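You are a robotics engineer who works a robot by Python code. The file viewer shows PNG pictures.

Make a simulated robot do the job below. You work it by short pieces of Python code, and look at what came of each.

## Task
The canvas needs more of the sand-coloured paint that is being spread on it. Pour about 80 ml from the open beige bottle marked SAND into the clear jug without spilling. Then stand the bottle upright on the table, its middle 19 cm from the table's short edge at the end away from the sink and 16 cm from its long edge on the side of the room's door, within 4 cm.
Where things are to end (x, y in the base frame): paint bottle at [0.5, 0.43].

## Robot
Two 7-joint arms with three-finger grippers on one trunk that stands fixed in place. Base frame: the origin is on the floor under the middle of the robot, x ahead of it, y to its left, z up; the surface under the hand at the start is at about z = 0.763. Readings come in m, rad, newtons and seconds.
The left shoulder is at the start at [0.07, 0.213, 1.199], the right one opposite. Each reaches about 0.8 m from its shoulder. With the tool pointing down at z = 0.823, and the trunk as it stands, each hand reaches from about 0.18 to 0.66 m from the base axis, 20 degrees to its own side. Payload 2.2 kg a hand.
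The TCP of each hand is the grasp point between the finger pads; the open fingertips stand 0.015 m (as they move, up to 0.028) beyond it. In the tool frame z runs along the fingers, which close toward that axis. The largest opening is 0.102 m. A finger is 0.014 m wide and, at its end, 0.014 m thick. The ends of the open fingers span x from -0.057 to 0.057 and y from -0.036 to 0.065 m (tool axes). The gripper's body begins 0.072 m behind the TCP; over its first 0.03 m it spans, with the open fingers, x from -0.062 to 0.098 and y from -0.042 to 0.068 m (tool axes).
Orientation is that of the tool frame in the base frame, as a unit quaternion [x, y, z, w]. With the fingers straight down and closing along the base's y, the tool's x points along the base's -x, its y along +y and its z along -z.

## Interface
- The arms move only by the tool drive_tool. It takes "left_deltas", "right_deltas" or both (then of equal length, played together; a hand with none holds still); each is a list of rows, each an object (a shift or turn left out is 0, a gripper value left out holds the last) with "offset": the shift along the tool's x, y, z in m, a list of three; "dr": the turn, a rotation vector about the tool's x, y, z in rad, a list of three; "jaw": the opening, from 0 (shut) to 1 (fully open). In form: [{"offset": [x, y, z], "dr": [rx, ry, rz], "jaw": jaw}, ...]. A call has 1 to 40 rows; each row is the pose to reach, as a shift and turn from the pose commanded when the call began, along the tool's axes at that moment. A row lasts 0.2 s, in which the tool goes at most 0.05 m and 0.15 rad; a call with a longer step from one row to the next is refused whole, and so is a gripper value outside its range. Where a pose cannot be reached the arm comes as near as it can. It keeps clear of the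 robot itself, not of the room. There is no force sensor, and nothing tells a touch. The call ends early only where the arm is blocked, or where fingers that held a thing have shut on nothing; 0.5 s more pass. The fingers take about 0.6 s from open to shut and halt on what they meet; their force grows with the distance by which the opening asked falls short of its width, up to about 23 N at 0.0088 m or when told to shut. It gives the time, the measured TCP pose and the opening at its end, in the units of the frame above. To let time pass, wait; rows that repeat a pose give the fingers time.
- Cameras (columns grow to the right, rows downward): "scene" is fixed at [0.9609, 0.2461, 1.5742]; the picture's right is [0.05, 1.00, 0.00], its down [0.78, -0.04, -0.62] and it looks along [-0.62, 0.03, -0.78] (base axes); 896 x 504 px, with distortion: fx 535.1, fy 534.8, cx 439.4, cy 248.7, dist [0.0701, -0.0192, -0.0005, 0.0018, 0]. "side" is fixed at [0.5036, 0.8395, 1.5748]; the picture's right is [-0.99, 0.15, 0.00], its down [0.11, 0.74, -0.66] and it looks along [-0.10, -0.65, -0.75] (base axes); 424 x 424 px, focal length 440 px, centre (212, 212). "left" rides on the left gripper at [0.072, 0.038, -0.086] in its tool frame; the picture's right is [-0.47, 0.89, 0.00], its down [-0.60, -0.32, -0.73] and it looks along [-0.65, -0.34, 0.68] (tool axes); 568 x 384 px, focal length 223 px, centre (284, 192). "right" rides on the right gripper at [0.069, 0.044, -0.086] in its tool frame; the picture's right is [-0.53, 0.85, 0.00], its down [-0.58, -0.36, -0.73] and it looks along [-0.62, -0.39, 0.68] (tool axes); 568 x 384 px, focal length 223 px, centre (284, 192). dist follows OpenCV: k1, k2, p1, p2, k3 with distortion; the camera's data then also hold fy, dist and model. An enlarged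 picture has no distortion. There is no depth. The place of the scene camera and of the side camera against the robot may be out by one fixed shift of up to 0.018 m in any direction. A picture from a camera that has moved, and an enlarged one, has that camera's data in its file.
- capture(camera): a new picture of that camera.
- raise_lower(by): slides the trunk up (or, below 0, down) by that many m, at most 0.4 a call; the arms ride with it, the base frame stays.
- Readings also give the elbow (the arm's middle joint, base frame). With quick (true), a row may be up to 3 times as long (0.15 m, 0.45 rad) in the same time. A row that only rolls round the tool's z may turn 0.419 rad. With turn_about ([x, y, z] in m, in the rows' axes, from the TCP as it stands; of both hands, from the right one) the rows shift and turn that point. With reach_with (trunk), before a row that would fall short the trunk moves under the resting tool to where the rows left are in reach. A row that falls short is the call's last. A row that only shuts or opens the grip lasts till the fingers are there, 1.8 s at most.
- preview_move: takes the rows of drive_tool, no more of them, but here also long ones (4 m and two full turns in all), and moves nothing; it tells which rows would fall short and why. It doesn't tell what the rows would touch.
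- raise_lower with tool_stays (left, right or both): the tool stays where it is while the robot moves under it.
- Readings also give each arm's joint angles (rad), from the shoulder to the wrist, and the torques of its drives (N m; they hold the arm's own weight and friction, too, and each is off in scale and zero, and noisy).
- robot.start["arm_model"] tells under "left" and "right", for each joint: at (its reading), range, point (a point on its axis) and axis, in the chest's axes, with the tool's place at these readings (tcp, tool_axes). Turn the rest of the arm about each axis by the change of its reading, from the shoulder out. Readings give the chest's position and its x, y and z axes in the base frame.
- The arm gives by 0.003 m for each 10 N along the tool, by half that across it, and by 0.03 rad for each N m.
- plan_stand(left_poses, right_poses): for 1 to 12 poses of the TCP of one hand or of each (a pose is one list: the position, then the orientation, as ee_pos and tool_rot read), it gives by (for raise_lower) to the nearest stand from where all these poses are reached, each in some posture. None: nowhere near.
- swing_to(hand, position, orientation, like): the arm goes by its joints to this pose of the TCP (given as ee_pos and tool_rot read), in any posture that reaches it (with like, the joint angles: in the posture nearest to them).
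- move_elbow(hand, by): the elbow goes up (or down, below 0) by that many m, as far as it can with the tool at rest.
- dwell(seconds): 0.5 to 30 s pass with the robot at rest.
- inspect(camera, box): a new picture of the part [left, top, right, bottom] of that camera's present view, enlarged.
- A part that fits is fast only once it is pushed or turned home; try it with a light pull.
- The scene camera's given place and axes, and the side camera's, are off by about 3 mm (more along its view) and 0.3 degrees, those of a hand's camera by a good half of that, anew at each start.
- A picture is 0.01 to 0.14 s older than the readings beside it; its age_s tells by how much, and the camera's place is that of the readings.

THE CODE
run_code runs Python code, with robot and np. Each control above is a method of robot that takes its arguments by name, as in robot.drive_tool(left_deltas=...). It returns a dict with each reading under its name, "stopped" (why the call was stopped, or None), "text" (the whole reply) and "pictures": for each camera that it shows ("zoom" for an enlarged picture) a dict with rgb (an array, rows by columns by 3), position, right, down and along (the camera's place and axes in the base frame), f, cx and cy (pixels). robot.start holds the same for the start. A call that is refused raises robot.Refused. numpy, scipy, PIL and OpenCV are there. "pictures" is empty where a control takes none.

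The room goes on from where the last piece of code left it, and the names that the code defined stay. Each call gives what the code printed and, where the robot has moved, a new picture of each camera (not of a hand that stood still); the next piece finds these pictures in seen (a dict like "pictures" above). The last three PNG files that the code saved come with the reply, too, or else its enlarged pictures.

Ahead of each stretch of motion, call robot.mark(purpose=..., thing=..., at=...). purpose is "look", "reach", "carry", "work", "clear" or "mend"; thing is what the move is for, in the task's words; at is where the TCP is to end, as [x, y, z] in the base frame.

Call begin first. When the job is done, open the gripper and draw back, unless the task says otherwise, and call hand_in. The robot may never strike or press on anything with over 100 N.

Request:
begin()

```text
The code runs in /workdir/runs/start0.
t: 0.0
left_ee_pos: [0.3221, 0.3912, 1.1416]
left_tool_rot: [0.001, 1.0, 0.0, 0.0]
left_width: 0.1001
left_joint angles: [0.288, 1.864, 0.082, 2.073, 2.007, -1.751, 0.511]
left_joint torques: [5.06, 10.8, 7.14, -2.21, -0.12, 0.08, 0.07]
left_elbow: [0.0727, 0.5013, 1.2942]
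right_ee_pos: [0.4067, 0.0705, 1.1192]
right_tool_rot: [-0.001, 1.0, 0.0, 0.001]
right_width: 0.0997
right_joint angles: [1.855, 0.056, -1.463, 1.52, -1.292, 1.705, -1.644]
right_joint torques: [13.72, 3.31, 4.26, -1.71, -0.15, -0.02, -0.18]
right_elbow: [0.3595, -0.2014, 1.2871]
trunk travel left (down, up): [-0.736, 0.204]
chest position: [0.0005, -0.0001, 1.1992]
chest axes: [[1.0, -0.0002, 0.0], [0.0002, 1.0, 0.0], [0.0, 0.0, 1.0]]
at 0 s; pictures: scene, right, left, side
```

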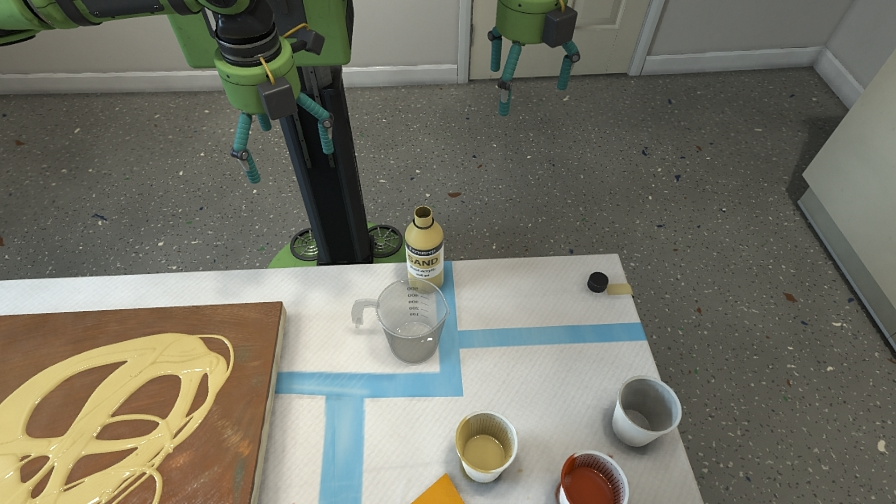

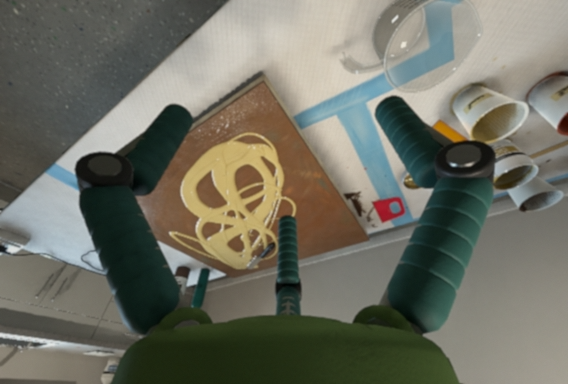

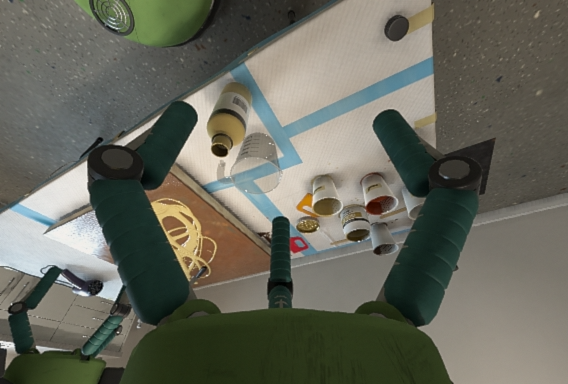

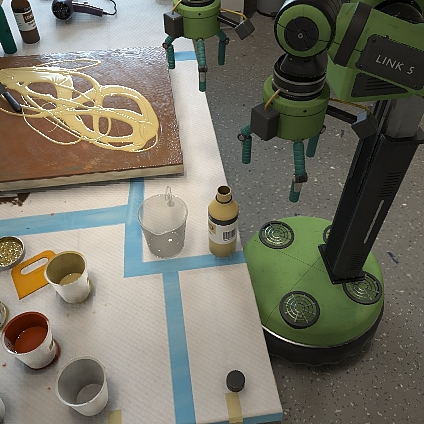

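```python
import json
s=robot.start
print(s.keys())
for k,v in s['pictures'].items():
    print(k,{a:b for a,b in v.items() if a!='rgb'})
print(s['arm_model'])
z1=robot.inspect(camera='scene',box=[330,190,490,380])
z2=robot.inspect(camera='side',box=[125,165,255,275])
z3=robot.inspect(camera='left',box=[190,70,310,210])
for z in (z1,z2,z3):
    print({a:(b if a!='rgb' else b.shape) for a,b in z['pictures']['zoom'].items()})
```

```text
dict_keys(['stopped', 'text', 't', 'left_ee_pos', 'left_tool_rot', 'left_width', 'left_joint angles', 'left_joint torques', 'left_elbow', 'right_ee_pos', 'right_tool_rot', 'right_width', 'right_joint angles', 'right_joint torques', 'right_elbow', 'trunk travel left (down, up)', 'chest position', 'chest axes', 'pictures', 'arm_model'])
scene {'position': array([0.9609, 0.2461, 1.5742]), 'right': array([0.0478, 0.9989, 0.    ]), 'down': array([ 0.7834, -0.0375, -0.6204]), 'along': array([-0.6196,  0.0297, -0.7843]), 'f': 535.1, 'cx': 439.4, 'cy': 248.7, 'fy': 534.8, 'dist': array([ 0.0701, -0.0192, -0.0005,  0.0018,  0.    ]), 'model': 'radial', 'age_s': 0.111}
right {'position': array([0.3401, 0.1145, 1.2051]), 'right': array([5.330e-01, 8.462e-01, 3.000e-04]), 'down': array([ 0.5769, -0.3636,  0.7314]), 'along': array([ 0.619 , -0.3897, -0.6819]), 'f': 222.7, 'cx': 284.0, 'cy': 192.0, 'age_s': 0.035}
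left {'position': array([0.2507, 0.4276, 1.2273]), 'right': array([0.4647, 0.8854, 0.0019]), 'down': array([ 0.6027, -0.3178,  0.7319]), 'along': array([ 0.6487, -0.339 , -0.6813]), 'f': 222.7, 'cx': 284.0, 'cy': 192.0, 'age_s': 0.035}
side {'position': array([0.5036, 0.8395, 1.5748]), 'right': array([-0.9892,  0.1468,  0.    ]), 'down': array([ 0.1103,  0.7436, -0.6595]), 'along': array([-0.0968, -0.6524, -0.7517]), 'f': 440.1, 'cx': 212.0, 'cy': 212.0, 'age_s': 0.093}
{'left': {'at': [0.2878, 1.86436, 0.08151, 2.07345, 2.00678, -1.75144, 0.51173], 'range': [[-1.15192, 2.96706], [-0.40143, 2.56563], [-2.56563, 2.56563], [0.03491, 2.51327], [-2.86234, 2.86234], [-2.00713, 2.00713], [-3.00197, 3.00197]], 'point': [[0.07, 0.1462, 0.0], [0.07, 0.2133, 0.0], [0.0626, 0.2999, 0.0251], [0.072, 0.5013, 0.094], [0.1593, 0.4821, 0.1219], [0.3217, 0.3909, 0.1559], [0.3217, 0.3909, 0.1009]], 'axis': [[0.0, -1.0, 0.0], [0.9589, 0.0, 0.2839], [0.0822, -0.9572, -0.2775], [0.3489, 0.2884, -0.8917], [-0.8576, 0.4818, -0.1797], [-0.4898, -0.8718, -0.0001], [-0.0001, 0.0, 1.0]], 'slides': [False, False, False, False, False, False, False], 'tcp': [0.3217, 0.3909, -0.0576], 'tool_axes': [[-1.0, 0.0001, -0.0001], [0.0001, 1.0, 0.0], [0.0001, 0.0, -1.0]]}, 'right': {'at': [1.85563, 0.05637, -1.46293, 1.51983, -1.29102, 1.70449, -1.64375], 'range': [[-1.15192, 2.96706], [-0.40143, 2.56563], [-2.56563, 2.56563], [0.03491, 2.51327], [-2.86234, 2.86234], [-2.00713, 2.00713], [-3.00197, 3.00197]], 'point': [[0.07, -0.1462, 0.0], [0.07, -0.2133, 0.0], [0.1567, -0.2184, 0.0254], [0.3597, -0.2018, 0.088], [0.3936, -0.1168, 0.1078], [0.4073, 0.0703, 0.133], [0.4073, 0.0703, 0.078]], 'axis': [[0.0, -1.0, 0.0], [0.281, 0.0, -0.9597], [0.9582, -0.0564, 0.2806], [-0.2852, -0.1076, 0.9524], [0.0724, 0.9884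, 0.1333], [-0.9973, 0.0731, -0.0006], [0.0005, 0.0, -1.0]], 'slides': [False, False, False, False, False, False, False], 'tcp': [0.4074, 0.0703, -0.0805], 'tool_axes': [[-1.0, 0.0003, -0.0005], [0.0003, 1.0, 0.0], [0.0005, 0.0, -1.0]]}}
{'position': array([0.9609, 0.2461, 1.5742]), 'right': array([0.0478, 0.9989, 0.    ]), 'down': array([ 0.7834, -0.0375, -0.6204]), 'along': array([-0.6196,  0.0297, -0.7843]), 'f': 1427.8, 'cx': 526.1, 'cy': 156.4, 'age_s': 0.111, 'rgb': (506, 896, 3)}
{'position': array([0.5036, 0.8395, 1.5748]), 'right': array([-0.9892,  0.1468,  0.    ]), 'down': array([ 0.1103,  0.7436, -0.6595]), 'along': array([-0.0968, -0.6524, -0.7517]), 'f': 1435.3, 'cx': 283.8, 'cy': 185.9, 'age_s': 0.093, 'rgb': (424, 424, 3)}
{'position': array([0.2507, 0.4276, 1.2273]), 'right': array([0.4647, 0.8854, 0.0019]), 'down': array([ 0.6027, -0.3178,  0.7319]), 'along': array([ 0.6487, -0.339 , -0.6813]), 'f': 610.8, 'cx': 377.3, 'cy': 334.6, 'age_s': 0.035, 'rgb': (384, 568, 3)}
at 0 s; pictures: 002_zoom.png, 003_zoom.png, 004_zoom.png
```

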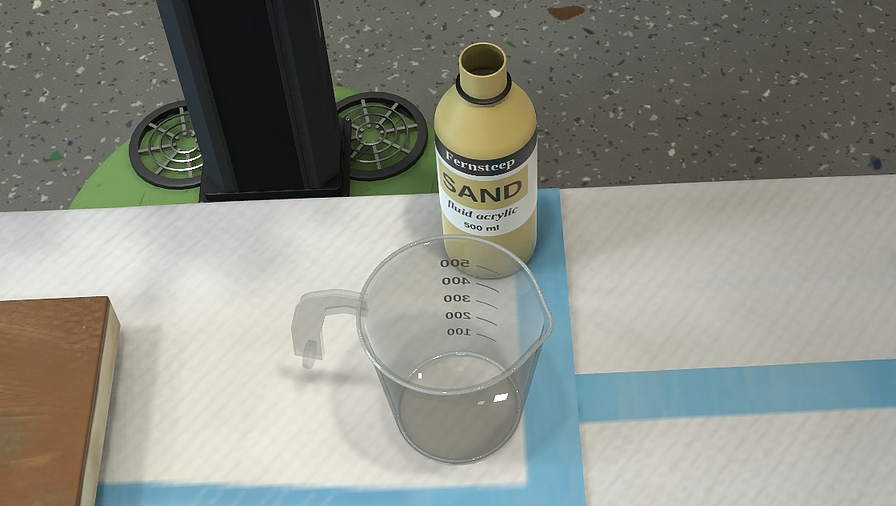

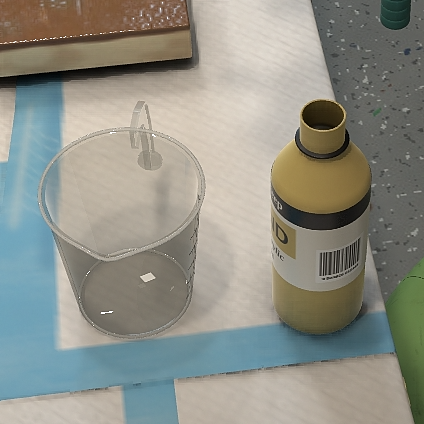

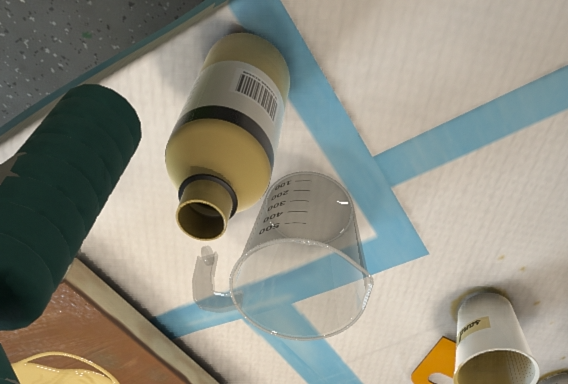

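```python
import cv2
from PIL import Image
from scipy.spatial.transform import Rotation as Rot
def ray(c,u,v):
    if 'dist' in c and c['dist'] is not None:
        K=np.array([[c['f'],0,c['cx']],[0,c.get('fy',c['f']),c['cy']],[0,0,1]])
        p=cv2.undistortPoints(np.array([[[u,v]]],float),K,np.array(c['dist']))[0,0]
    else:
        p=[(u-c['cx'])/c['f'],(v-c['cy'])/c['f']]
    d=np.array(c['along'])+p[0]*np.array(c['right'])+p[1]*np.array(c['down'])
    return np.array(c['position']),d/np.linalg.norm(d)
def onz(c,u,v,z):
    o,d=ray(c,u,v); return o+d*(z-o[2])/d[2]
def proj(c,P):
    P=np.atleast_2d(P)-np.array(c['position'])
    x=P@np.array(c['right']);y=P@np.array(c['down']);z=P@np.array(c['along'])
    x=x/z;y=y/z
    if 'dist' in c and c['dist'] is not None:
        k1,k2,p1,p2,k3=c['dist'];r2=x*x+y*y
        k=1+k1*r2+k2*r2*r2+k3*r2**3
        x,y=x*k+2*p1*x*y+p2*(r2+2*x*x),y*k+p1*(r2+2*y*y)+2*p2*x*y
    return np.c_[c['f']*x+c['cx'],c.get('fy',c['f'])*y+c['cy']]
def tri(rs):
    A=np.zeros((3,3));b=np.zeros(3)
    for o,d in rs:
        M=np.eye(3)-np.outer(d,d);A+=M;b+=M@o
    p=np.linalg.solve(A,b)
    return p,[np.linalg.norm(np.cross(p-o,d)) for o,d in rs]
Z1,Z2,Z3=[z['pictures']['zoom'] for z in (z1,z2,z3)]
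print('mouth',tri([ray(Z1,483,58),ray(Z2,323,114),ray(Z3,201,220)]))
print('mouth',tri([ray(Z1,483,58),ray(Z2,323,114)]))
print('jug rim',tri([ray(Z1,451,314),ray(Z2,122,190),ray(Z3,300,287)]))
print('jug bottom',tri([ray(Z1,459,407),ray(Z2,136,294)]))
print('spout',tri([ray(Z1,551,324),ray(Z2,110,258),ray(Z3,372,280)]))
print('tape corner',tri([ray(s['pictures']['scene'],462,396),ray(s['pictures']['side'],124,277),ray(Z3,428,254)]))
print('tape corner2',tri([ray(Z1,575,374),ray(Z2,175,380),ray(Z3,375,156)]))
print('tape corner3',tri([ray(Z1,579,422),ray(Z2,121,387),ray(Z3,391,187)]))
a=robot.inspect(camera='scene',box=[350,198,500,292])['pictures']['zoom']
b=robot.inspect(camera='scene',box=[335,272,485,368])['pictures']['zoom']
c=robot.inspect(camera='side',box=[186,180,266,260])['pictures']['zoom']
```

```text
mouth (array([0.38986516, 0.24555182, 0.94865254]), [np.float64(0.002627749633701841), np.float64(0.0028193058136975167), np.float64(0.002383971765391297)])
mouth (array([0.39272989, 0.24710471, 0.95211438]), [np.float64(0.0015977082776547703), np.float64(0.001597708277654579)])
jug rim (array([0.51668395, 0.22078981, 0.87004406]), [np.float64(0.003418072459338012), np.float64(0.0037889994472569267), np.float64(0.002729361008406)])
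jug bottom (array([0.51902148, 0.22300731, 0.76392751]), [np.float64(0.0026286108450639303), np.float64(0.0026286108450638947)])
spout (array([0.52968892, 0.27859303, 0.87608452]), [np.float64(0.0029675497238167993), np.float64(0.0020677983638612597), np.float64(0.00123871942103383)])
tape corner (array([0.61606999, 0.29499803, 0.76223542]), [np.float64(0.0037608833930528798), np.float64(0.002369954069030933), np.float64(0.002031226453318004)])
tape corner2 (array([0.49740619, 0.29771712, 0.76100096]), [np.float64(0.0029651035332816378), np.float64(0.0025788086299124977), np.float64(0.001381442231579795)])
tape corner3 (array([0.53251184, 0.29699269, 0.76040597]), [np.float64(0.0033925498375689815), np.float64(0.00221405542187613), np.float64(0.0025757637446716447)])
at 0 s; pictures: 005_zoom.png, 006_zoom.png, 007_zoom.png
```

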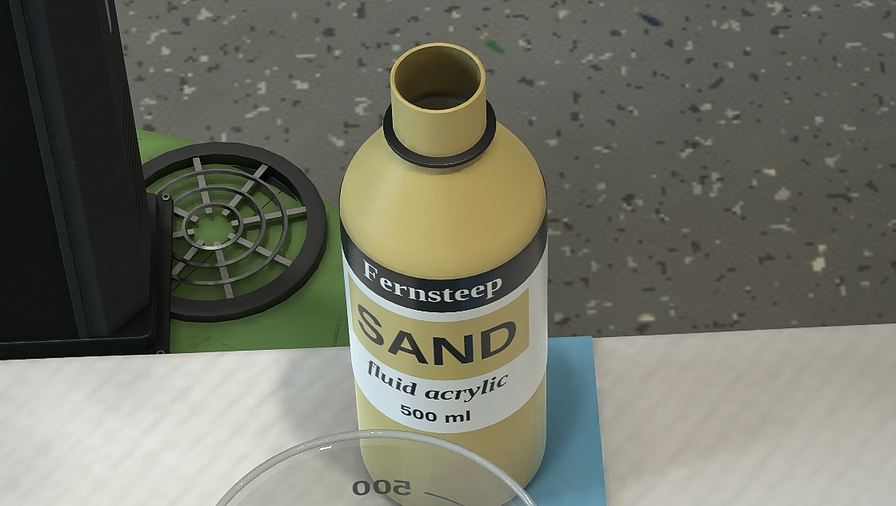

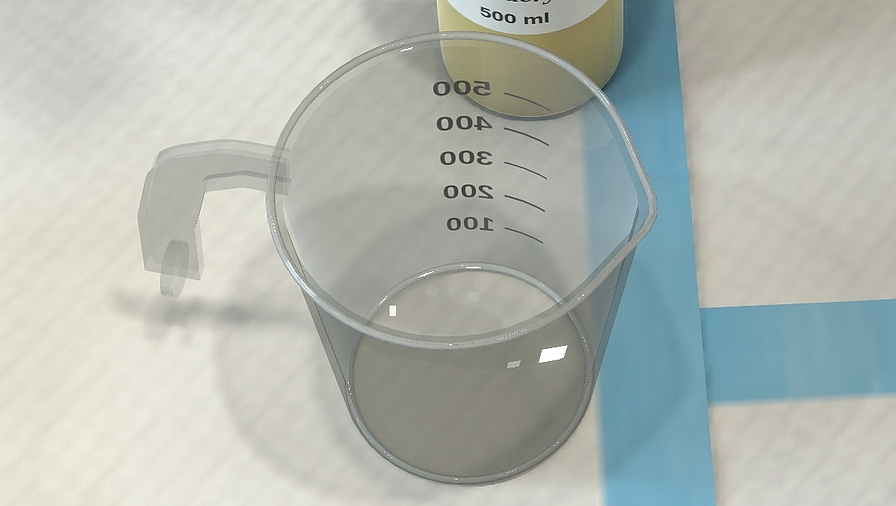

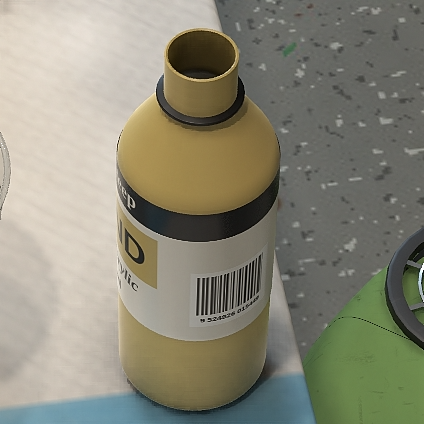

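```python
Zb_scene,Zj_scene,Zb_side=a,b,c
h1=robot.inspect(camera='scene',box=[440,0,640,125])['pictures']['zoom']
h2=robot.inspect(camera='scene',box=[170,10,400,195])['pictures']['zoom']
h3=robot.inspect(camera='side',box=[210,0,424,214])['pictures']['zoom']
```

```text
at 0 s; pictures: 008_zoom.png, 009_zoom.png, 010_zoom.png
```

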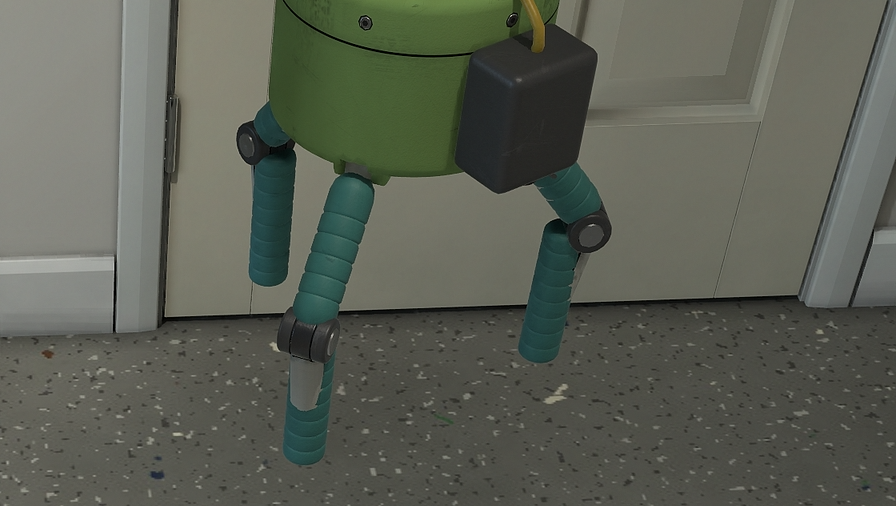

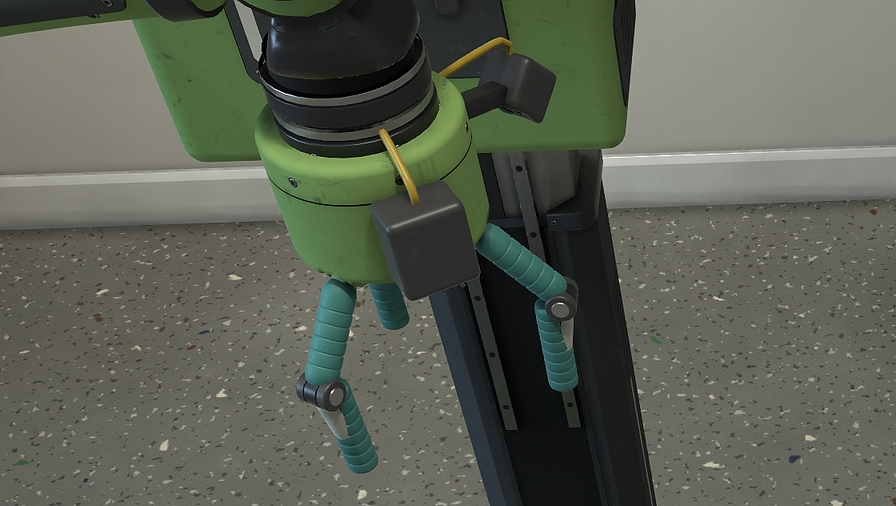

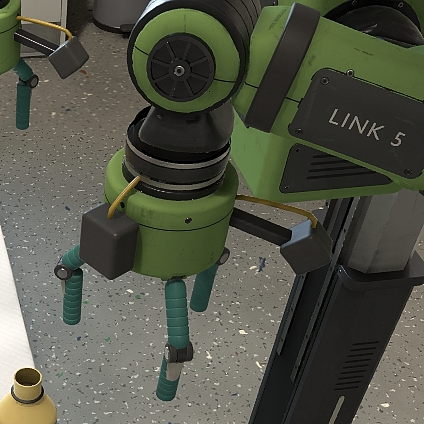

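```python
pL=np.array(s['left_ee_pos']);RL=Rot.from_quat(s['left_tool_rot']).as_matrix()
pR=np.array(s['right_ee_pos']);RR=Rot.from_quat(s['right_tool_rot']).as_matrix()
for n,u1,u2 in [('tipY',(538,355),(165,396)),('tip-x',(304,456),(72,319)),('tip+x',(267,279),(198,305))]:
    p,e=tri([ray(h1,*u1),ray(h3,*u2)]);print(n,np.round(RL.T@(p-pL),4),np.round(e,4))
def onplane(c,u,v,p0,n):
    o,d=ray(c,u,v);return o+d*((p0-o)@n)/(d@n)
for n,uv in [('knuckle',(591,235)),('tip',(538,355)),('top of distal',(558,228))]:
    print(n,np.round(RL.T@(onplane(h1,*uv,pL+np.array([0.008 if n=='knuckle' else 0,0,0]),np.array([1.,0,0]))-pL),4))
for n,uv in [('knuckle',(562,309)),('tip',(564,381)),('top of distal',(549,303)),('root',(485,237))]:
    print(n,np.round(RR.T@(onplane(h2,*uv,pR+np.array([0.008 if n=='knuckle' else 0,0,0]),np.array([1.,0,0]))-pR),4))
l1=robot.inspect(camera='left',box=[215,45,345,185])['pictures']['zoom']
l2=robot.inspect(camera='left',box=[350,0,480,90])['pictures']['zoom']
r1=robot.inspect(camera='right',box=[250,0,500,170])['pictures']['zoom']
```

```text
tipY [-0.0092  0.0539  0.0158] [0.0008 0.0008]
tip-x [-0.0589 -0.0326  0.0155] [0.0018 0.0018]
tip+x [ 0.0403 -0.0337  0.0151] [0.0018 0.0018]
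knuckle [-0.0079  0.0641 -0.0279]
tip [0.0001 0.0574 0.0233]
top of distal [ 0.0001  0.0553 -0.0257]
knuckle [-0.0082  0.0617 -0.0235]
tip [-0.0001  0.054   0.0261]
top of distal [-0.0002  0.0547 -0.0208]
root [-0.0002  0.0329 -0.0577]
at 0 s; pictures: 011_zoom.png, 012_zoom.png, 013_zoom.png
```

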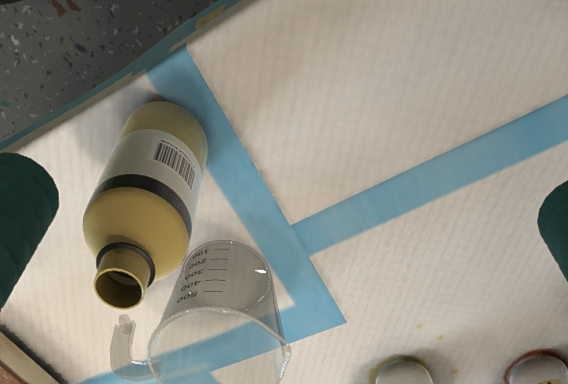

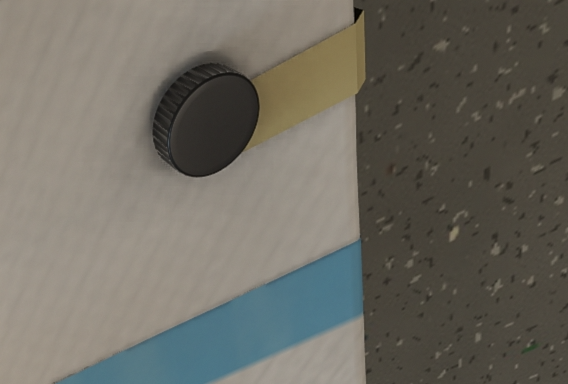

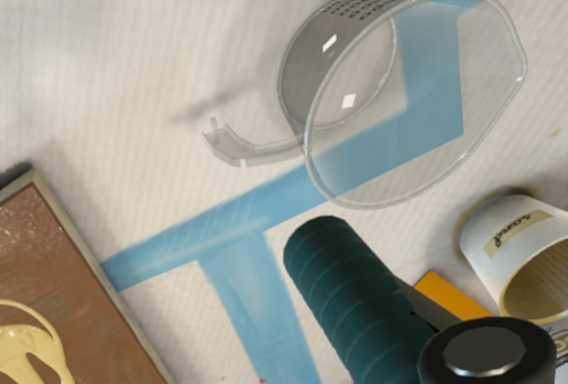

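```python
s1=robot.inspect(camera='scene',box=[420,240,670,410])['pictures']['zoom']
d1=robot.inspect(camera='side',box=[110,160,260,310])['pictures']['zoom']
d2=robot.inspect(camera='side',box=[165,304,285,424])['pictures']['zoom']
```

```text
at 0 s; pictures: 014_zoom.png, 015_zoom.png, 016_zoom.png
```

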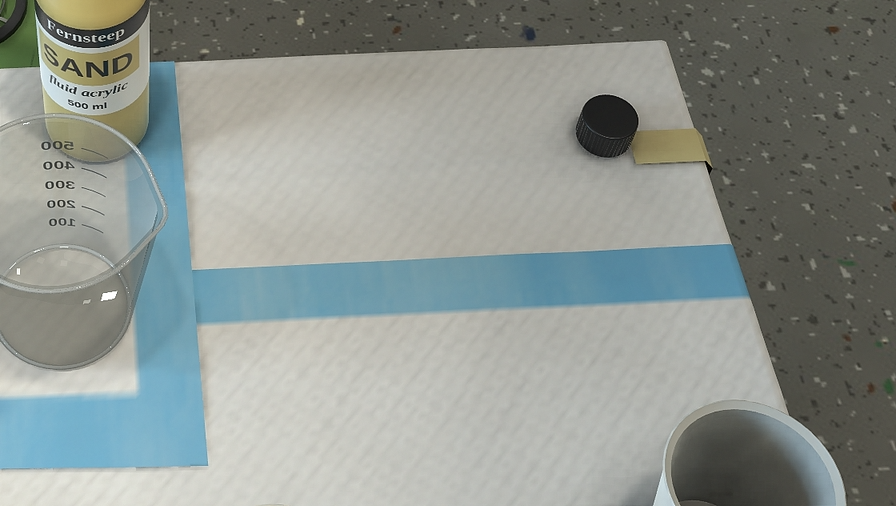

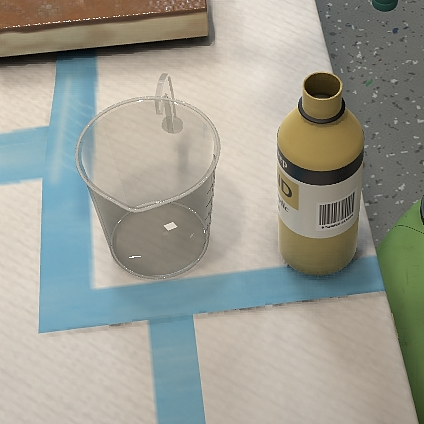

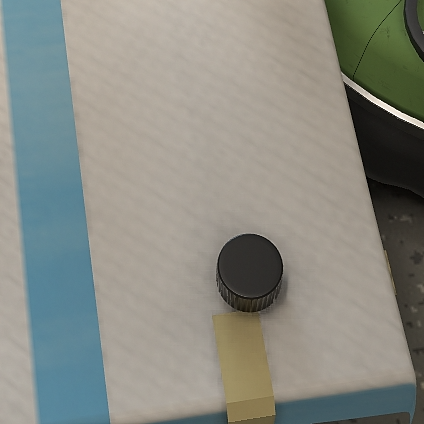

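```python
from scipy.optimize import least_squares
SP=s['pictures']
obs={
 'outer':[('scene',s1,207.5,465.5),('side',d1,38.5,333),('left',l1,346,322),('right',r1,463,135)],
 'inner':[('scene',s1,138,394),('side',d1,90,288),('left',l1,296,305),('right',r1,408,108)],
 'j1':[('scene',s1,192,269.5),('side',d1,193,314),('left',l1,291,226)],
 'j2':[('scene',s1,196,324.5),('side',d1,148,319.5),('left',l1,308,256)],
 'edge1':[('scene',s1,175,61.5),('side',d1,385,290),('left',l1,187,45)],
 'end1':[('scene',s1,732,244),('left',l2,360,239)],
 'end2':[('scene',s1,749.5,297),('left',l2,362,314)],
 'cap':[('scene',s1,609.5,117.5),('side',d2,250,266),('left',l2,214,124)],
 'mouth':[('scene',Zb_scene,437.5,77.5),('side',Zb_side,201,54.5),('left',l1,119,288)],
 'T1':[('scene',SP['scene'],325,395),('right',r1,197,261),('side',d1,49.5,127)],
 'T2':[('scene',SP['scene'],364,397.5),('right',r1,263,232),('side',d1,43,177),('left',l1,211,373)],
 'canv':[('scene',Z1,107,296),('right',r1,34,170),('side',SP['side'],183,164)],
}
del obs['canv']
rr=0.057
known=[(pL+RL@np.array([0,rr,0.014]),[('scene',h1,538,353),('side',h3,165,395)]),
       (pL+RL@np.array([-rr*.866,-rr/2,0.014]),[('scene',h1,304,454),('side',h3,72,319)]),
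       (pL+RL@np.array([rr*.866,-rr/2,0.014]),[('scene',h1,267.5,277),('side',h3,198,305)]),
       (pR+RR@np.array([0,rr,0.014]),[('scene',h2,564,382)]),
       (pR+RR@np.array([-rr*.866,-rr/2,0.014]),[('scene',h2,362,463)]),
       (pR+RR@np.array([rr*.866,-rr/2,0.014]),[('scene',h2,395,321),('side',h3,22,125)])]
names=['scene','side','left','right']
def corr(cam,name,x=None):
    x=X if x is None else x
    i=names.index(name);dp=x[6*i:6*i+3].copy();R=Rot.from_rotvec(x[6*i+3:6*i+6]).as_matrix()
    if i<2: dp=dp+x[24:27]
    c=dict(cam);c['position']=np.array(cam['position'])+dp
    for k in('right','down','along'):c[k]=R@np.array(cam[k])
    return c
keys=list(obs)
def res(x):
    r=[]
    for i in range(4):
        r+=list(x[6*i:6*i+3]/(0.003 if i<2 else 0.0017));r+=list(x[6*i+3:6*i+6]/(0.004 if i<2 else 0.0025))
    r+=list(x[24:27]/0.01)
    def e(n,cam,u,v,P,sg):
        cc=corr(cam,n,x);D=np.linalg.norm(P-cc['position'])
        return list((proj(cc,P)[0]-[u,v])*((P-cc['position'])@cc['along'])/cc['f']/sg)
    for j,k in enumerate(keys):
        P=x[28+3*j:31+3*j]
        for n,cam,u,v in obs[k]: r+=e(n,cam,u,v,P,0.0007)
        if k not in('cap','mouth'): r.append((P[2]-x[27])/0.0004)
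    r.append((x[27]-0.763)/0.003)
    for P,ol in known:
        for n,cam,u,v in ol: r+=e(n,cam,u,v,P,0.001)
    return np.array(r)
x0=np.r_[np.zeros(27),0.763,np.concatenate([tri([ray(cm,u,v) for n,cm,u,v in obs[k]])[0] for k in keys])]
sol=least_squares(res,x0,loss='soft_l1',x_scale=0.001);X=sol.x
print(np.round(X[:24].reshape(4,6),4),np.round(X[24:28],4),np.sqrt(np.mean(sol.fun**2)))
for j,k in enumerate(keys):print(k,np.round(X[28+3*j:31+3*j],4))
print('table corner',onz(corr(s1,'scene'),666,40,X[27]),onz(corr(d2,'side'),416,383,X[27]))
print('long edge far',onz(corr(SP['scene'],'scene'),0,280,X[27]))
```

```text
[[ 0.0002 -0.0002  0.0007 -0.006   0.0025 -0.0024]
 [-0.0008  0.0006 -0.0006 -0.0014 -0.0028 -0.0007]
 [-0.0022  0.0008  0.0018  0.0048  0.0016  0.0007]
 [ 0.0002 -0.0006 -0.0006 -0.0002  0.0002 -0.0012]] [-8.60e-03  4.40e-03  7.00e-04  7.66e-01] 0.8031682711440954
outer [0.6089 0.2994 0.7659]
inner [0.5668 0.2652 0.7662]
j1 [0.4906 0.3002 0.7661]
j2 [0.525  0.2998 0.7659]
edge1 [0.3385 0.3005 0.7659]
end1 [0.4908 0.6147 0.7661]
end2 [0.5253 0.6148 0.766 ]
cap [0.4109 0.5581 0.785 ]
mouth [0.3834 0.2496 0.9519]
T1 [0.5959 0.083  0.7661]
T2 [0.6028 0.1437 0.7661]
table corner [0.33981584 0.61536916 0.76602913] [0.33829495 0.62038918 0.76602913]
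long edge far [ 0.33843795 -0.51635306  0.76602913]
at 0 s; pictures: none, as the robot has not moved
```

```python
ZT=X[27]
def circ(c,r,n=360):
    t=np.linspace(0,2*np.pi,n);return np.c_[c[0]+r*np.cos(t),c[1]+r*np.sin(t),np.full(n,c[2])]
def rz(cam,u,v,cxy):
    # silhouette point: closest approach of ray to vertical axis
    o,d=ray(cam,u,v);t=-((o[:2]-cxy)@d[:2])/(d[:2]@d[:2]);p=o+t*d
    return np.round([np.cross(np.r_[d[:2]/np.linalg.norm(d[:2]),0],np.r_[p[:2]-cxy,0])[2],p[2]-ZT],4)
B0=np.array([0.3834,0.2496])
ca=corr(Zb_scene,'scene');cs=corr(Zb_side,'side');cl=corr(l1,'left');cj=corr(Zj_scene,'scene')
for uv in[(341,225),(548,225),(355,400),(546,400),(390,80),(485,76)]:print('scene',uv,rz(ca,*uv,B0))
for uv in[(116,170),(280,170),(120,330),(268,330),(164,55),(238,55)]:print('side',uv,rz(cs,*uv,B0))
def fitcirc(data,p0):
    def f(p):
        r=[]
        for cam,pts in data:
            for u,v in pts:
                q=onz(cam,u,v,p[2]);r.append(np.hypot(q[0]-p[0],q[1]-p[1])-p[3])
        return np.array(r)
    so=least_squares(f,p0,x_scale=0.001);return np.round(so.x,4),np.round(np.abs(so.fun).max(),4)
c2=corr(Z2,'side');c3=corr(Z3,'left')
rim=fitcirc([(cj,[(450,35),(270,195),(460,344),(330,78),(570,63),(330,303),(560,318)]),(c2,[(125,130),(40,197),(204,185),(70,145),(180,232),(58,233)]),(c3,[(231,280),(290,241),(310,336),(345,254)])],[0.51,0.225,0.872,0.052])
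bot=fitcirc([(cj,[(470,266),(349,375),(470,480),(592,372),(385,448),(560,445)]),(c2,[(135,252),(80,295),(135,336),(192,292)])],[0.51,0.225,0.768,0.04])
print(rim,bot)
def over(cam,curves,name,sc=1):
    im=cv2.resize(np.ascontiguousarray(cam['rgb']),None,fx=sc,fy=sc,interpolation=cv2.INTER_CUBIC)
    for cu in curves:
        for p in ((proj(cam,cu)+0.5)*sc-0.5)[::4]:
            cv2.circle(im,(int(round(p[0])),int(round(p[1]))),0,(255,0,0),-1)
    Image.fromarray(im).save(name)
prof=[(0.004,0.0313),(0.045,0.0313),(0.122,0.0313),(0.135,0.0313),(0.15,0.024),(0.165,0.0136),(0.186,0.0136)]
cur=[circ([*B0,ZT+h],r) for h,r in prof]
over(ca,cur,'o1.png');over(cs,cur,'o2.png',2);over(cl,cur,'o3.png',2)
```

```text
scene (341, 225) [0.0321 0.1227]
scene (548, 225) [-0.0321  0.1183]
scene (355, 400) [0.0326 0.0307]
scene (546, 400) [-0.0314  0.0256]
scene (390, 80) [0.0141 0.1865]
scene (485, 76) [-0.0137  0.1864]
side (116, 170) [0.0325 0.1215]
side (280, 170) [-0.0318  0.1238]
side (120, 330) [0.0318 0.0182]
side (268, 330) [-0.0311  0.0209]
side (164, 55) [0.014  0.1854]
side (238, 55) [-0.0135  0.1863]
(array([0.5096, 0.2252, 0.8781, 0.0528]), np.float64(0.0025)) (array([0.5098, 0.2252, 0.7667, 0.0385]), np.float64(0.0018))
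at 0 s; pictures: o1.png, o2.png, o3.png
```

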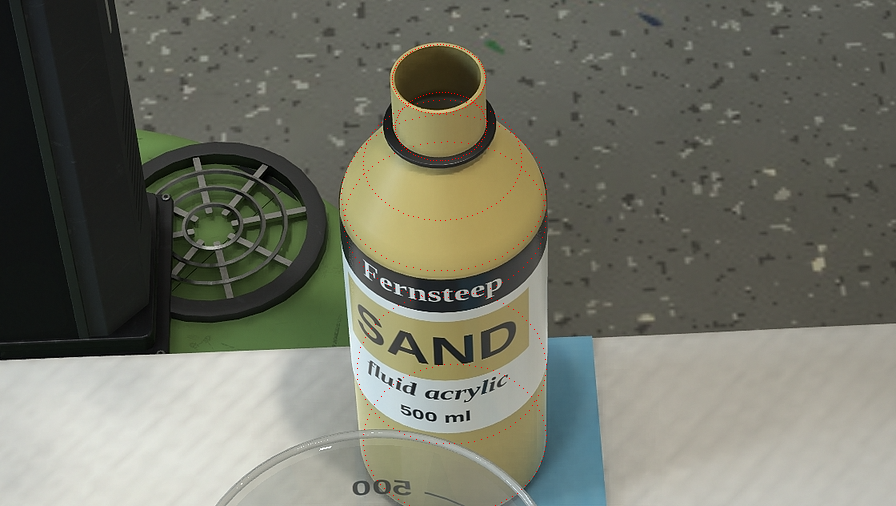

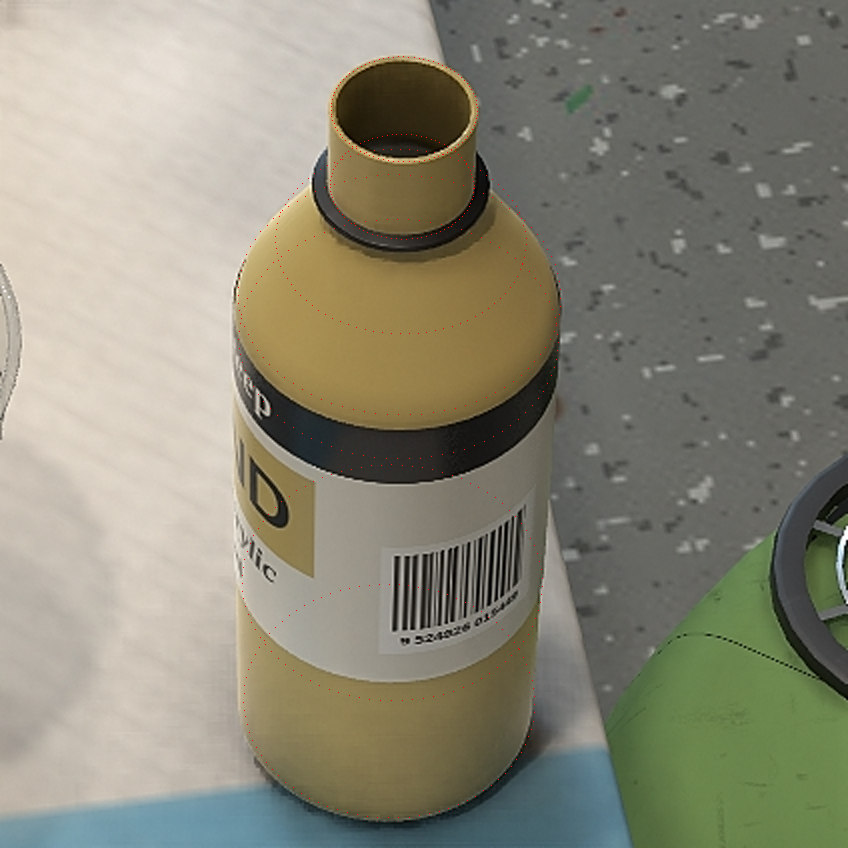

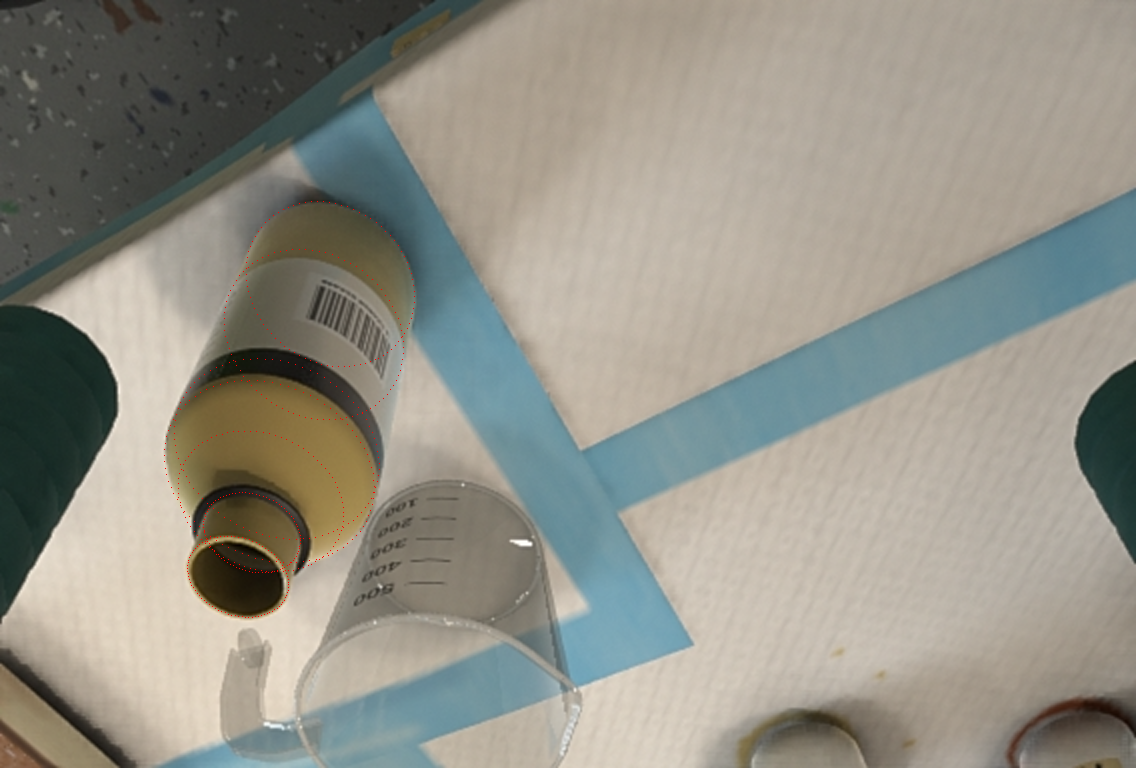

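```python
AM=s['arm_model']['left'];q_at=np.array(AM['at']);RNG=np.array(AM['range'])
CH=np.array(s['chest position'])
def fk(q,ch=None):
    ch=CH if ch is None else ch
    R=np.eye(3);t=np.zeros(3);pts=[];axs=[]
    for i in range(7):
        a=np.array(AM['axis'][i]);a=a/np.linalg.norm(a);p=np.array(AM['point'][i])
        pts.append(R@p+t+ch);axs.append(R@a)
        Ri=Rot.from_rotvec(a*(q[i]-q_at[i])).as_matrix()
        t=R@(p-Ri@p)+t;R=R@Ri
    return R@np.array(AM['tcp'])+t+ch,R@np.array(AM['tool_axes']).T,np.array(pts),np.array(axs)
def ik(p,R,q,ch=None,it=60):
    q=np.array(q,float)
    for _ in range(it):
        P,Rc,pts,axs=fk(q,ch)
        e=np.r_[p-P,0.3*Rot.from_matrix(R@Rc.T).as_rotvec()]
        if np.linalg.norm(e)<1e-5:break
        J=np.r_[np.cross(axs,P-pts).T,0.3*axs.T]
        dq=J.T@np.linalg.solve(J@J.T+1e-4*np.eye(6),e)
        dq*=min(1,0.3/np.abs(dq).max())
        q=np.clip(q+dq,RNG[:,0]+.02,RNG[:,1]-.02)
    return q,np.linalg.norm(e)
def RT(yaw,pitch,u=0):
    y,p=np.radians([yaw,pitch])
    z=np.array([np.cos(y)*np.cos(p),np.sin(y)*np.cos(p),-np.sin(p)]);x=np.array([np.cos(y)*np.sin(p),np.sin(y)*np.sin(p),np.cos(p)])
    return np.c_[x,np.cross(z,x),z]@Rot.from_rotvec([0,0,-np.radians(u)]).as_matrix()
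def rows_from(p0,R0,poses):
    out=[]
    for ps in poses:
        r={'offset':[float(v) for v in R0.T@(ps[0]-p0)],'dr':[float(v) for v in Rot.from_matrix(R0.T@ps[1]).as_rotvec()]}
        if len(ps)>2 and ps[2] is not None:r['jaw']=float(ps[2])
        out.append(r)
    return out
J0=np.array([0.5097,0.2252])
def plan(yaw,pitch,u,yawp,yawf):
    Rg=RT(yaw,pitch,u);R0=RT(yaw,pitch,0);sg=1 if u%120==0 else -1
    c=np.r_[B0,ZT+0.075];pg=c-R0@np.array([0,sg*0.013,-0.004])
    def at(Rb,ref_b,ref_w): # bottle rotated by Rb, its point ref_b (world at grasp) placed at ref_w
        return ref_w+Rb@(pg-ref_b),Rb@Rg
    d=-R0[:,1];lip=np.r_[B0,ZT+0.186]+0.0135*d
    Ry=Rot.from_rotvec([0,0,np.radians(yawp-yaw)]).as_matrix();dp=Ry@d
    ax=np.cross([0,0,1],dp)
    L=[(pg-0.08*R0[:,2]+[0,0,0.02],Rg),(pg,Rg),(pg+[0,0,0.04],Rg)]
    for t,h in((50,0.93),(75,0.905),(100,0.90)):
        L.append(at(Rot.from_rotvec(ax*np.radians(t)).as_matrix()@Ry,lip,np.r_[J0,h]-0.02*dp))
    L.append((pg+[0,0,0.05],Rg))
    L.append(at(Rot.from_rotvec([0,0,np.radians(yawf-yaw)]).as_matrix(),c,np.array([0.5,0.43,c[2]])))
    return L
def follow(L,q=None,p0=None,R0=None,ch=None):
    q=np.array(s['left_joint angles']) if q is None else q
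    p0=pL if p0 is None else p0;R0=RL if R0 is None else R0
    out=[]
    for p,R in L:
        rv=Rot.from_matrix(R0.T@R).as_rotvec();em=0
        for t in np.linspace(0,1,21)[1:]:
            q,e=ik(p0+(p-p0)*t,R0@Rot.from_rotvec(rv*t).as_matrix(),q,ch);em=max(em,e)
        out.append((q.copy(),em));p0,R0=p,R
    return out
for u in(0,300):
  for yaw in(-60,-80):
    L=plan(yaw,10,u,yaw,-25)
    print('u',u,'yaw',yaw)
    for q,e in follow(L):print('  ',np.round(q,2),round(e,4),np.round(fk(q)[2][3],2))
    print(robot.preview_move(left_deltas=rows_from(pL,RL,L))['text'])
# scale marks
def oncone(cam,u,v,far=True):
    o,d=ray(cam,u,v);ts=np.linspace(0.3,1.2,18001);P=o+ts[:,None]*d
    g=np.hypot(P[:,0]-J0[0],P[:,1]-J0[1])-(0.0385+(P[:,2]-ZT)*(0.0515-0.0385)/0.112)
    i=np.where(np.diff(np.sign(g)))[0];return P[i[-1 if far else 0]]
for ml,uv in[(100,(503,227)),(200,(503,195)),(300,(504,162)),(400,(504,127.5)),(500,(505,92))]:print(ml,np.round(oncone(cj,*uv)-[0,0,ZT],4))
```

```text
u 0 yaw -60
   [-0.57  1.13 -0.02  1.59  2.84 -1.01  1.  ] 0.1304 [0.02 0.49 1.07]
   [-0.25  0.98 -0.3   1.58  2.68 -0.86  1.08] 0.0 [0.05 0.46 1.02]
   [-0.33  1.08 -0.22  1.73  2.73 -0.79  1.12] 0.0 [0.05 0.48 1.05]
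   [ 0.1   0.97 -0.69  1.62  2.76 -0.77  1.93] 0.0 [0.11 0.45 1.02]
   [ 0.06  1.   -0.7   1.68  2.84 -0.79  2.29] 0.0 [0.1  0.46 1.02]
   [-0.02  1.02 -0.56  1.78  2.84 -0.8   2.78] 0.0 [0.09 0.46 1.03]
   [-0.39  0.92  0.    1.76  2.44 -0.88  1.37] 0.0 [0.03 0.45 1.02]
   [-0.08  0.77  0.06  1.18  2.48 -0.76  1.29] 0.0 [0.08 0.42 0.98]
every row is in reach
u 0 yaw -80
   [-1.13  1.87  0.61  1.27  2.84 -1.3   0.63] 0.2621 [0.17 0.5  1.22]
   [-1.13  1.91  0.7   1.5   2.84 -1.    0.56] 0.3372 [0.19 0.49 1.23]
   [-1.13  1.89  0.69  1.54  2.84 -1.02  0.65] 0.3346 [0.18 0.49 1.23]
   [-1.13  2.    0.77  1.52  2.84 -1.04  1.51] 0.3445 [0.21 0.48 1.24]
   [-1.13  2.    0.74  1.52  2.84 -1.12  1.92] 0.3436 [0.21 0.48 1.24]
   [-1.13  1.98  0.75  1.52  2.84 -1.21  2.4 ] 0.3309 [0.2  0.48 1.24]
   [-1.13  1.88  0.69  1.55  2.84 -1.03  0.67] 0.3045 [0.18 0.5  1.23]
   [-1.13  1.66  0.85  1.42  2.84 -0.44 -0.05] 0.593 [0.12 0.51 1.2 ]
left hand would fall short: row 1, 2, 3, 4, 5, 6, 7, 8 (row 1: joint 1, 5 at its end (1 is at the shoulder); short by 0.08 m and 0.593 rad; another posture of the arm reaches the last pose; with reach_with the robot looks for a place from which the rows are in reach)
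u 300 yaw -60
   [ 0.23  1.49 -1.26  1.53  2.84 -1.13 -0.55] 0.234 [0.09 0.51 1.15]
   [-0.36  0.99 -0.26  1.67  2.69 -0.81 -0.01] 0.0 [0.04 0.46 1.03]
   [-0.45  1.08 -0.16  1.81  2.75 -0.74  0.03] 0.0 [0.03 0.48 1.06]
   [ 0.05  1.04 -0.68  1.75  2.79 -0.69  0.88] 0.0 [0.1  0.46 1.03]
   [ 0.02  1.05 -0.65  1.8   2.84 -0.73  1.28] 0.0 [0.1  0.47 1.04]
   [-0.02  1.06 -0.51  1.85  2.84 -0.77  1.79] 0.0 [0.09 0.47 1.04]
   [-0.5   0.89  0.06  1.85  2.4  -0.85  0.32] 0.0 [0.01 0.45 1.02]
   [-0.17  0.74  0.1   1.31  2.43 -0.69  0.28] 0.0 [0.06 0.42 0.98]
every row is in reach
u 300 yaw -80
   [ 0.09  1.23 -0.69  1.31  2.84 -1.36 -0.1 ] 0.0027 [0.1  0.49 1.08]
   [ 0.13  1.09 -0.75  1.41  2.74 -1.16 -0.06] 0.0 [0.11 0.47 1.05]
   [ 0.11  1.2  -0.71  1.56  2.79 -1.1  -0.01] 0.0 [0.11 0.49 1.07]
   [ 0.39  1.06 -0.96  1.44  2.76 -1.19  0.89] 0.0 [0.15 0.47 1.05]
   [ 0.41  1.1  -0.99  1.5   2.84 -1.23  1.3 ] 0.0 [0.15 0.47 1.06]
   [ 0.35  1.1  -0.82  1.55  2.84 -1.27  1.83] 0.0 [0.14 0.47 1.06]
   [-0.07  1.11 -0.4   1.59  2.61 -1.15  0.14] 0.0 [0.09 0.48 1.05]
   [-0.17  0.9  -0.12  1.31  2.84 -0.6   0.03] 0.0 [0.07 0.45 1.01]
every row is in reach
100 [0.4704 0.2373 0.0226]
200 [0.4686 0.2379 0.039 ]
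300 [0.4669 0.2389 0.0557]
400 [0.465  0.2395 0.0725]
500 [0.4633 0.2404 0.0895]
at 0 s; pictures: scene, side
```

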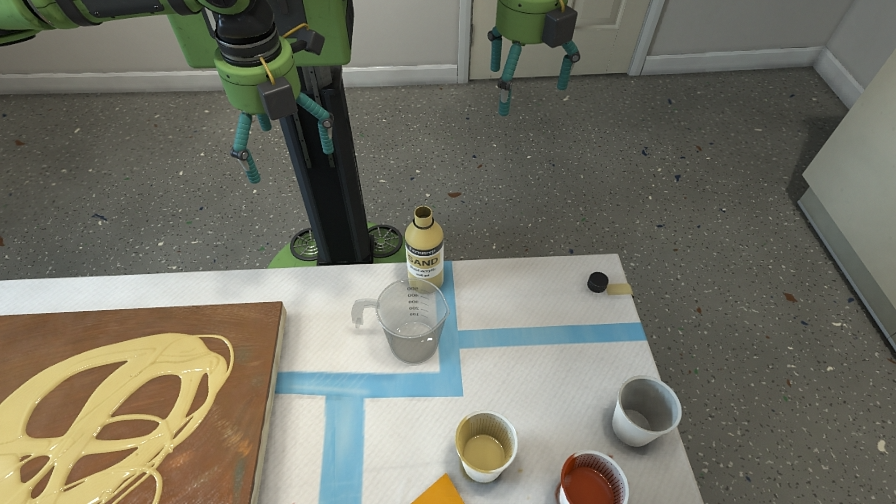

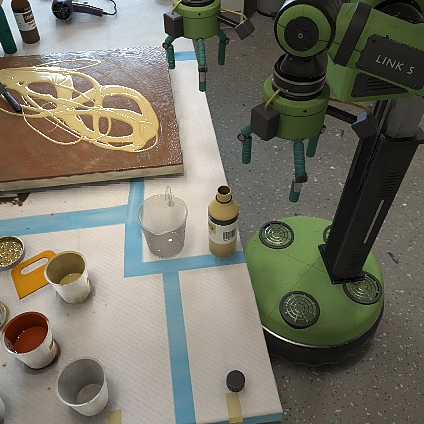

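```python
YAW,PIT,U=-62,10,300
Rg=RT(YAW,PIT,U);Rn=RT(YAW,PIT,0);dj=-Rn[:,1];za=Rn[:,2]
print('jug side in tool',Rg.T@dj,'up in tool',Rg.T@[0,0,1])
HG=0.074
pg=np.r_[B0,ZT+HG]-0.0138*dj+0.004*za
ppre=pg-0.075*za
def hand_pts(r=0.058):
    P=[]
    for a in np.radians([90,210,330]):
        e=np.array([np.cos(a),np.sin(a),0])
        for z in np.linspace(-0.027,0.013,6):P.append([*(e*r+[0,0,z]),0.007])
        P.append([*(e*(r+0.008)+[0,0,-0.029]),0.010])
        for t in np.linspace(0,1,5):P.append([*(e*(0.033+t*(r+0.008-0.033))+[0,0,-0.068+0.039*t]),0.008])
    for z in np.linspace(-0.078,-0.125,5):
        for a in np.linspace(0,2*np.pi,18,endpoint=False):P.append([0.038*np.cos(a),0.038*np.sin(a),z,0.008])
    for z in(-0.08,-0.1):P.append([-0.044,0.025,z,0.02])
    P.append([0.078,0.042,-0.095,0.024]);P.append([0,0,-0.16,0.04]);P.append([0,0,-0.2135,0.06])
    return np.array(P)
BP=np.array([(0,0.0316),(0.132,0.0316),(0.15,0.025),(0.163,0.017),(0.167,0.017),(0.168,0.0138),(0.186,0.0138)])
def d_rev(P,c,prof):
    hs=np.linspace(prof[0,0],prof[-1,0],120);rs=np.interp(hs,prof[:,0],prof[:,1])
    r=np.hypot(P[:,0]-c[0],P[:,1]-c[1]);h=P[:,2]-ZT
    return np.sqrt(np.maximum(r[:,None]-rs,0)**2+(h[:,None]-hs)**2).min(1)
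JP=np.array([(0,0.040),(0.113,0.055)])
def clear(p,R,r=0.058):
    H=hand_pts(r);W=p+H[:,:3]@R.T
    return np.round([(d_rev(W,B0,BP)-H[:,3]).min(),(d_rev(W,J0,JP)-H[:,3]).min(),(W[:,2]-H[:,3]).min()-ZT],3)
def ease(n,a=0.25):
    t=np.linspace(0,1,2001);v=np.minimum(1,np.minimum(t,1-t)/a);v=np.sin(v*np.pi/2)**2+1e-6;sx=np.cumsum(v);sx=(sx-sx[0])/(sx[-1]-sx[0])
    return np.interp(np.arange(1,n+1)/n,t,sx)
def bez(P,t):
    P=[np.array(p,float) for p in P]
    while len(P)>1:P=[P[i]*(1-t)+P[i+1]*t for i in range(len(P)-1)]
    return P[0]
def steps(p0,R0,L):
    dp=[];da=[]
    for x in L:
        dp.append(np.linalg.norm(x[0]-p0));da.append(Rot.from_matrix(R0.T@x[1]).magnitude());p0,R0=x[0],x[1]
    return round(max(dp),4),round(max(da),4)
rv=Rot.from_matrix(RL.T@Rg).as_rotvec()
path=[(bez([pL,pL+[0,0,-0.12],ppre-0.06*za+[0,0,0.015],ppre],t),RL@Rot.from_rotvec(rv*t).as_matrix(),1.0) for t in ease(16,0.22)]
print(steps(pL,RL,path))
for p,R,_ in path:print(np.round(p,3),clear(p,R))
print('grasp',pg,clear(pg,Rg))
L=plan(YAW,PIT,U,YAW,-25)
print(robot.preview_move(left_deltas=rows_from(pL,RL,path+L[1:]))['text'])
```

```text
jug side in tool [-8.66025404e-01 -5.00000000e-01  4.53173954e-18] up in tool [ 0.49240388 -0.85286853 -0.17364818]
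(np.float64(0.0299), 0.1341)
[0.322 0.391 1.14 ] [0.194 0.277 0.353]
[0.322 0.391 1.128] [0.186 0.268 0.339]
[0.322 0.39  1.105] [0.169 0.25  0.311]
[0.321 0.388 1.075] [0.148 0.228 0.275]
[0.321 0.385 1.046] [0.128 0.206 0.239]
[0.32  0.38  1.017] [0.111 0.185 0.205]
[0.32  0.374 0.988] [0.097 0.166 0.172]
[0.32  0.368 0.961] [0.088 0.149 0.141]
[0.32  0.36  0.936] [0.076 0.134 0.113]
[0.322 0.351 0.914] [0.064 0.123 0.088]
[0.324 0.342 0.894] [0.056 0.113 0.067]
[0.327 0.331 0.877] [0.05  0.106 0.05 ]
[0.331 0.32  0.863] [0.04  0.099 0.037]
[0.336 0.31  0.856] [0.031 0.094 0.029]
[0.338 0.306 0.853] [0.027 0.09  0.026]
[0.338 0.305 0.852] [0.026 0.09  0.025]
grasp [0.37306468 0.23964316 0.83933453] [0.004 0.028 0.012]
every row is in reach
at 0 s; pictures: scene, side
```

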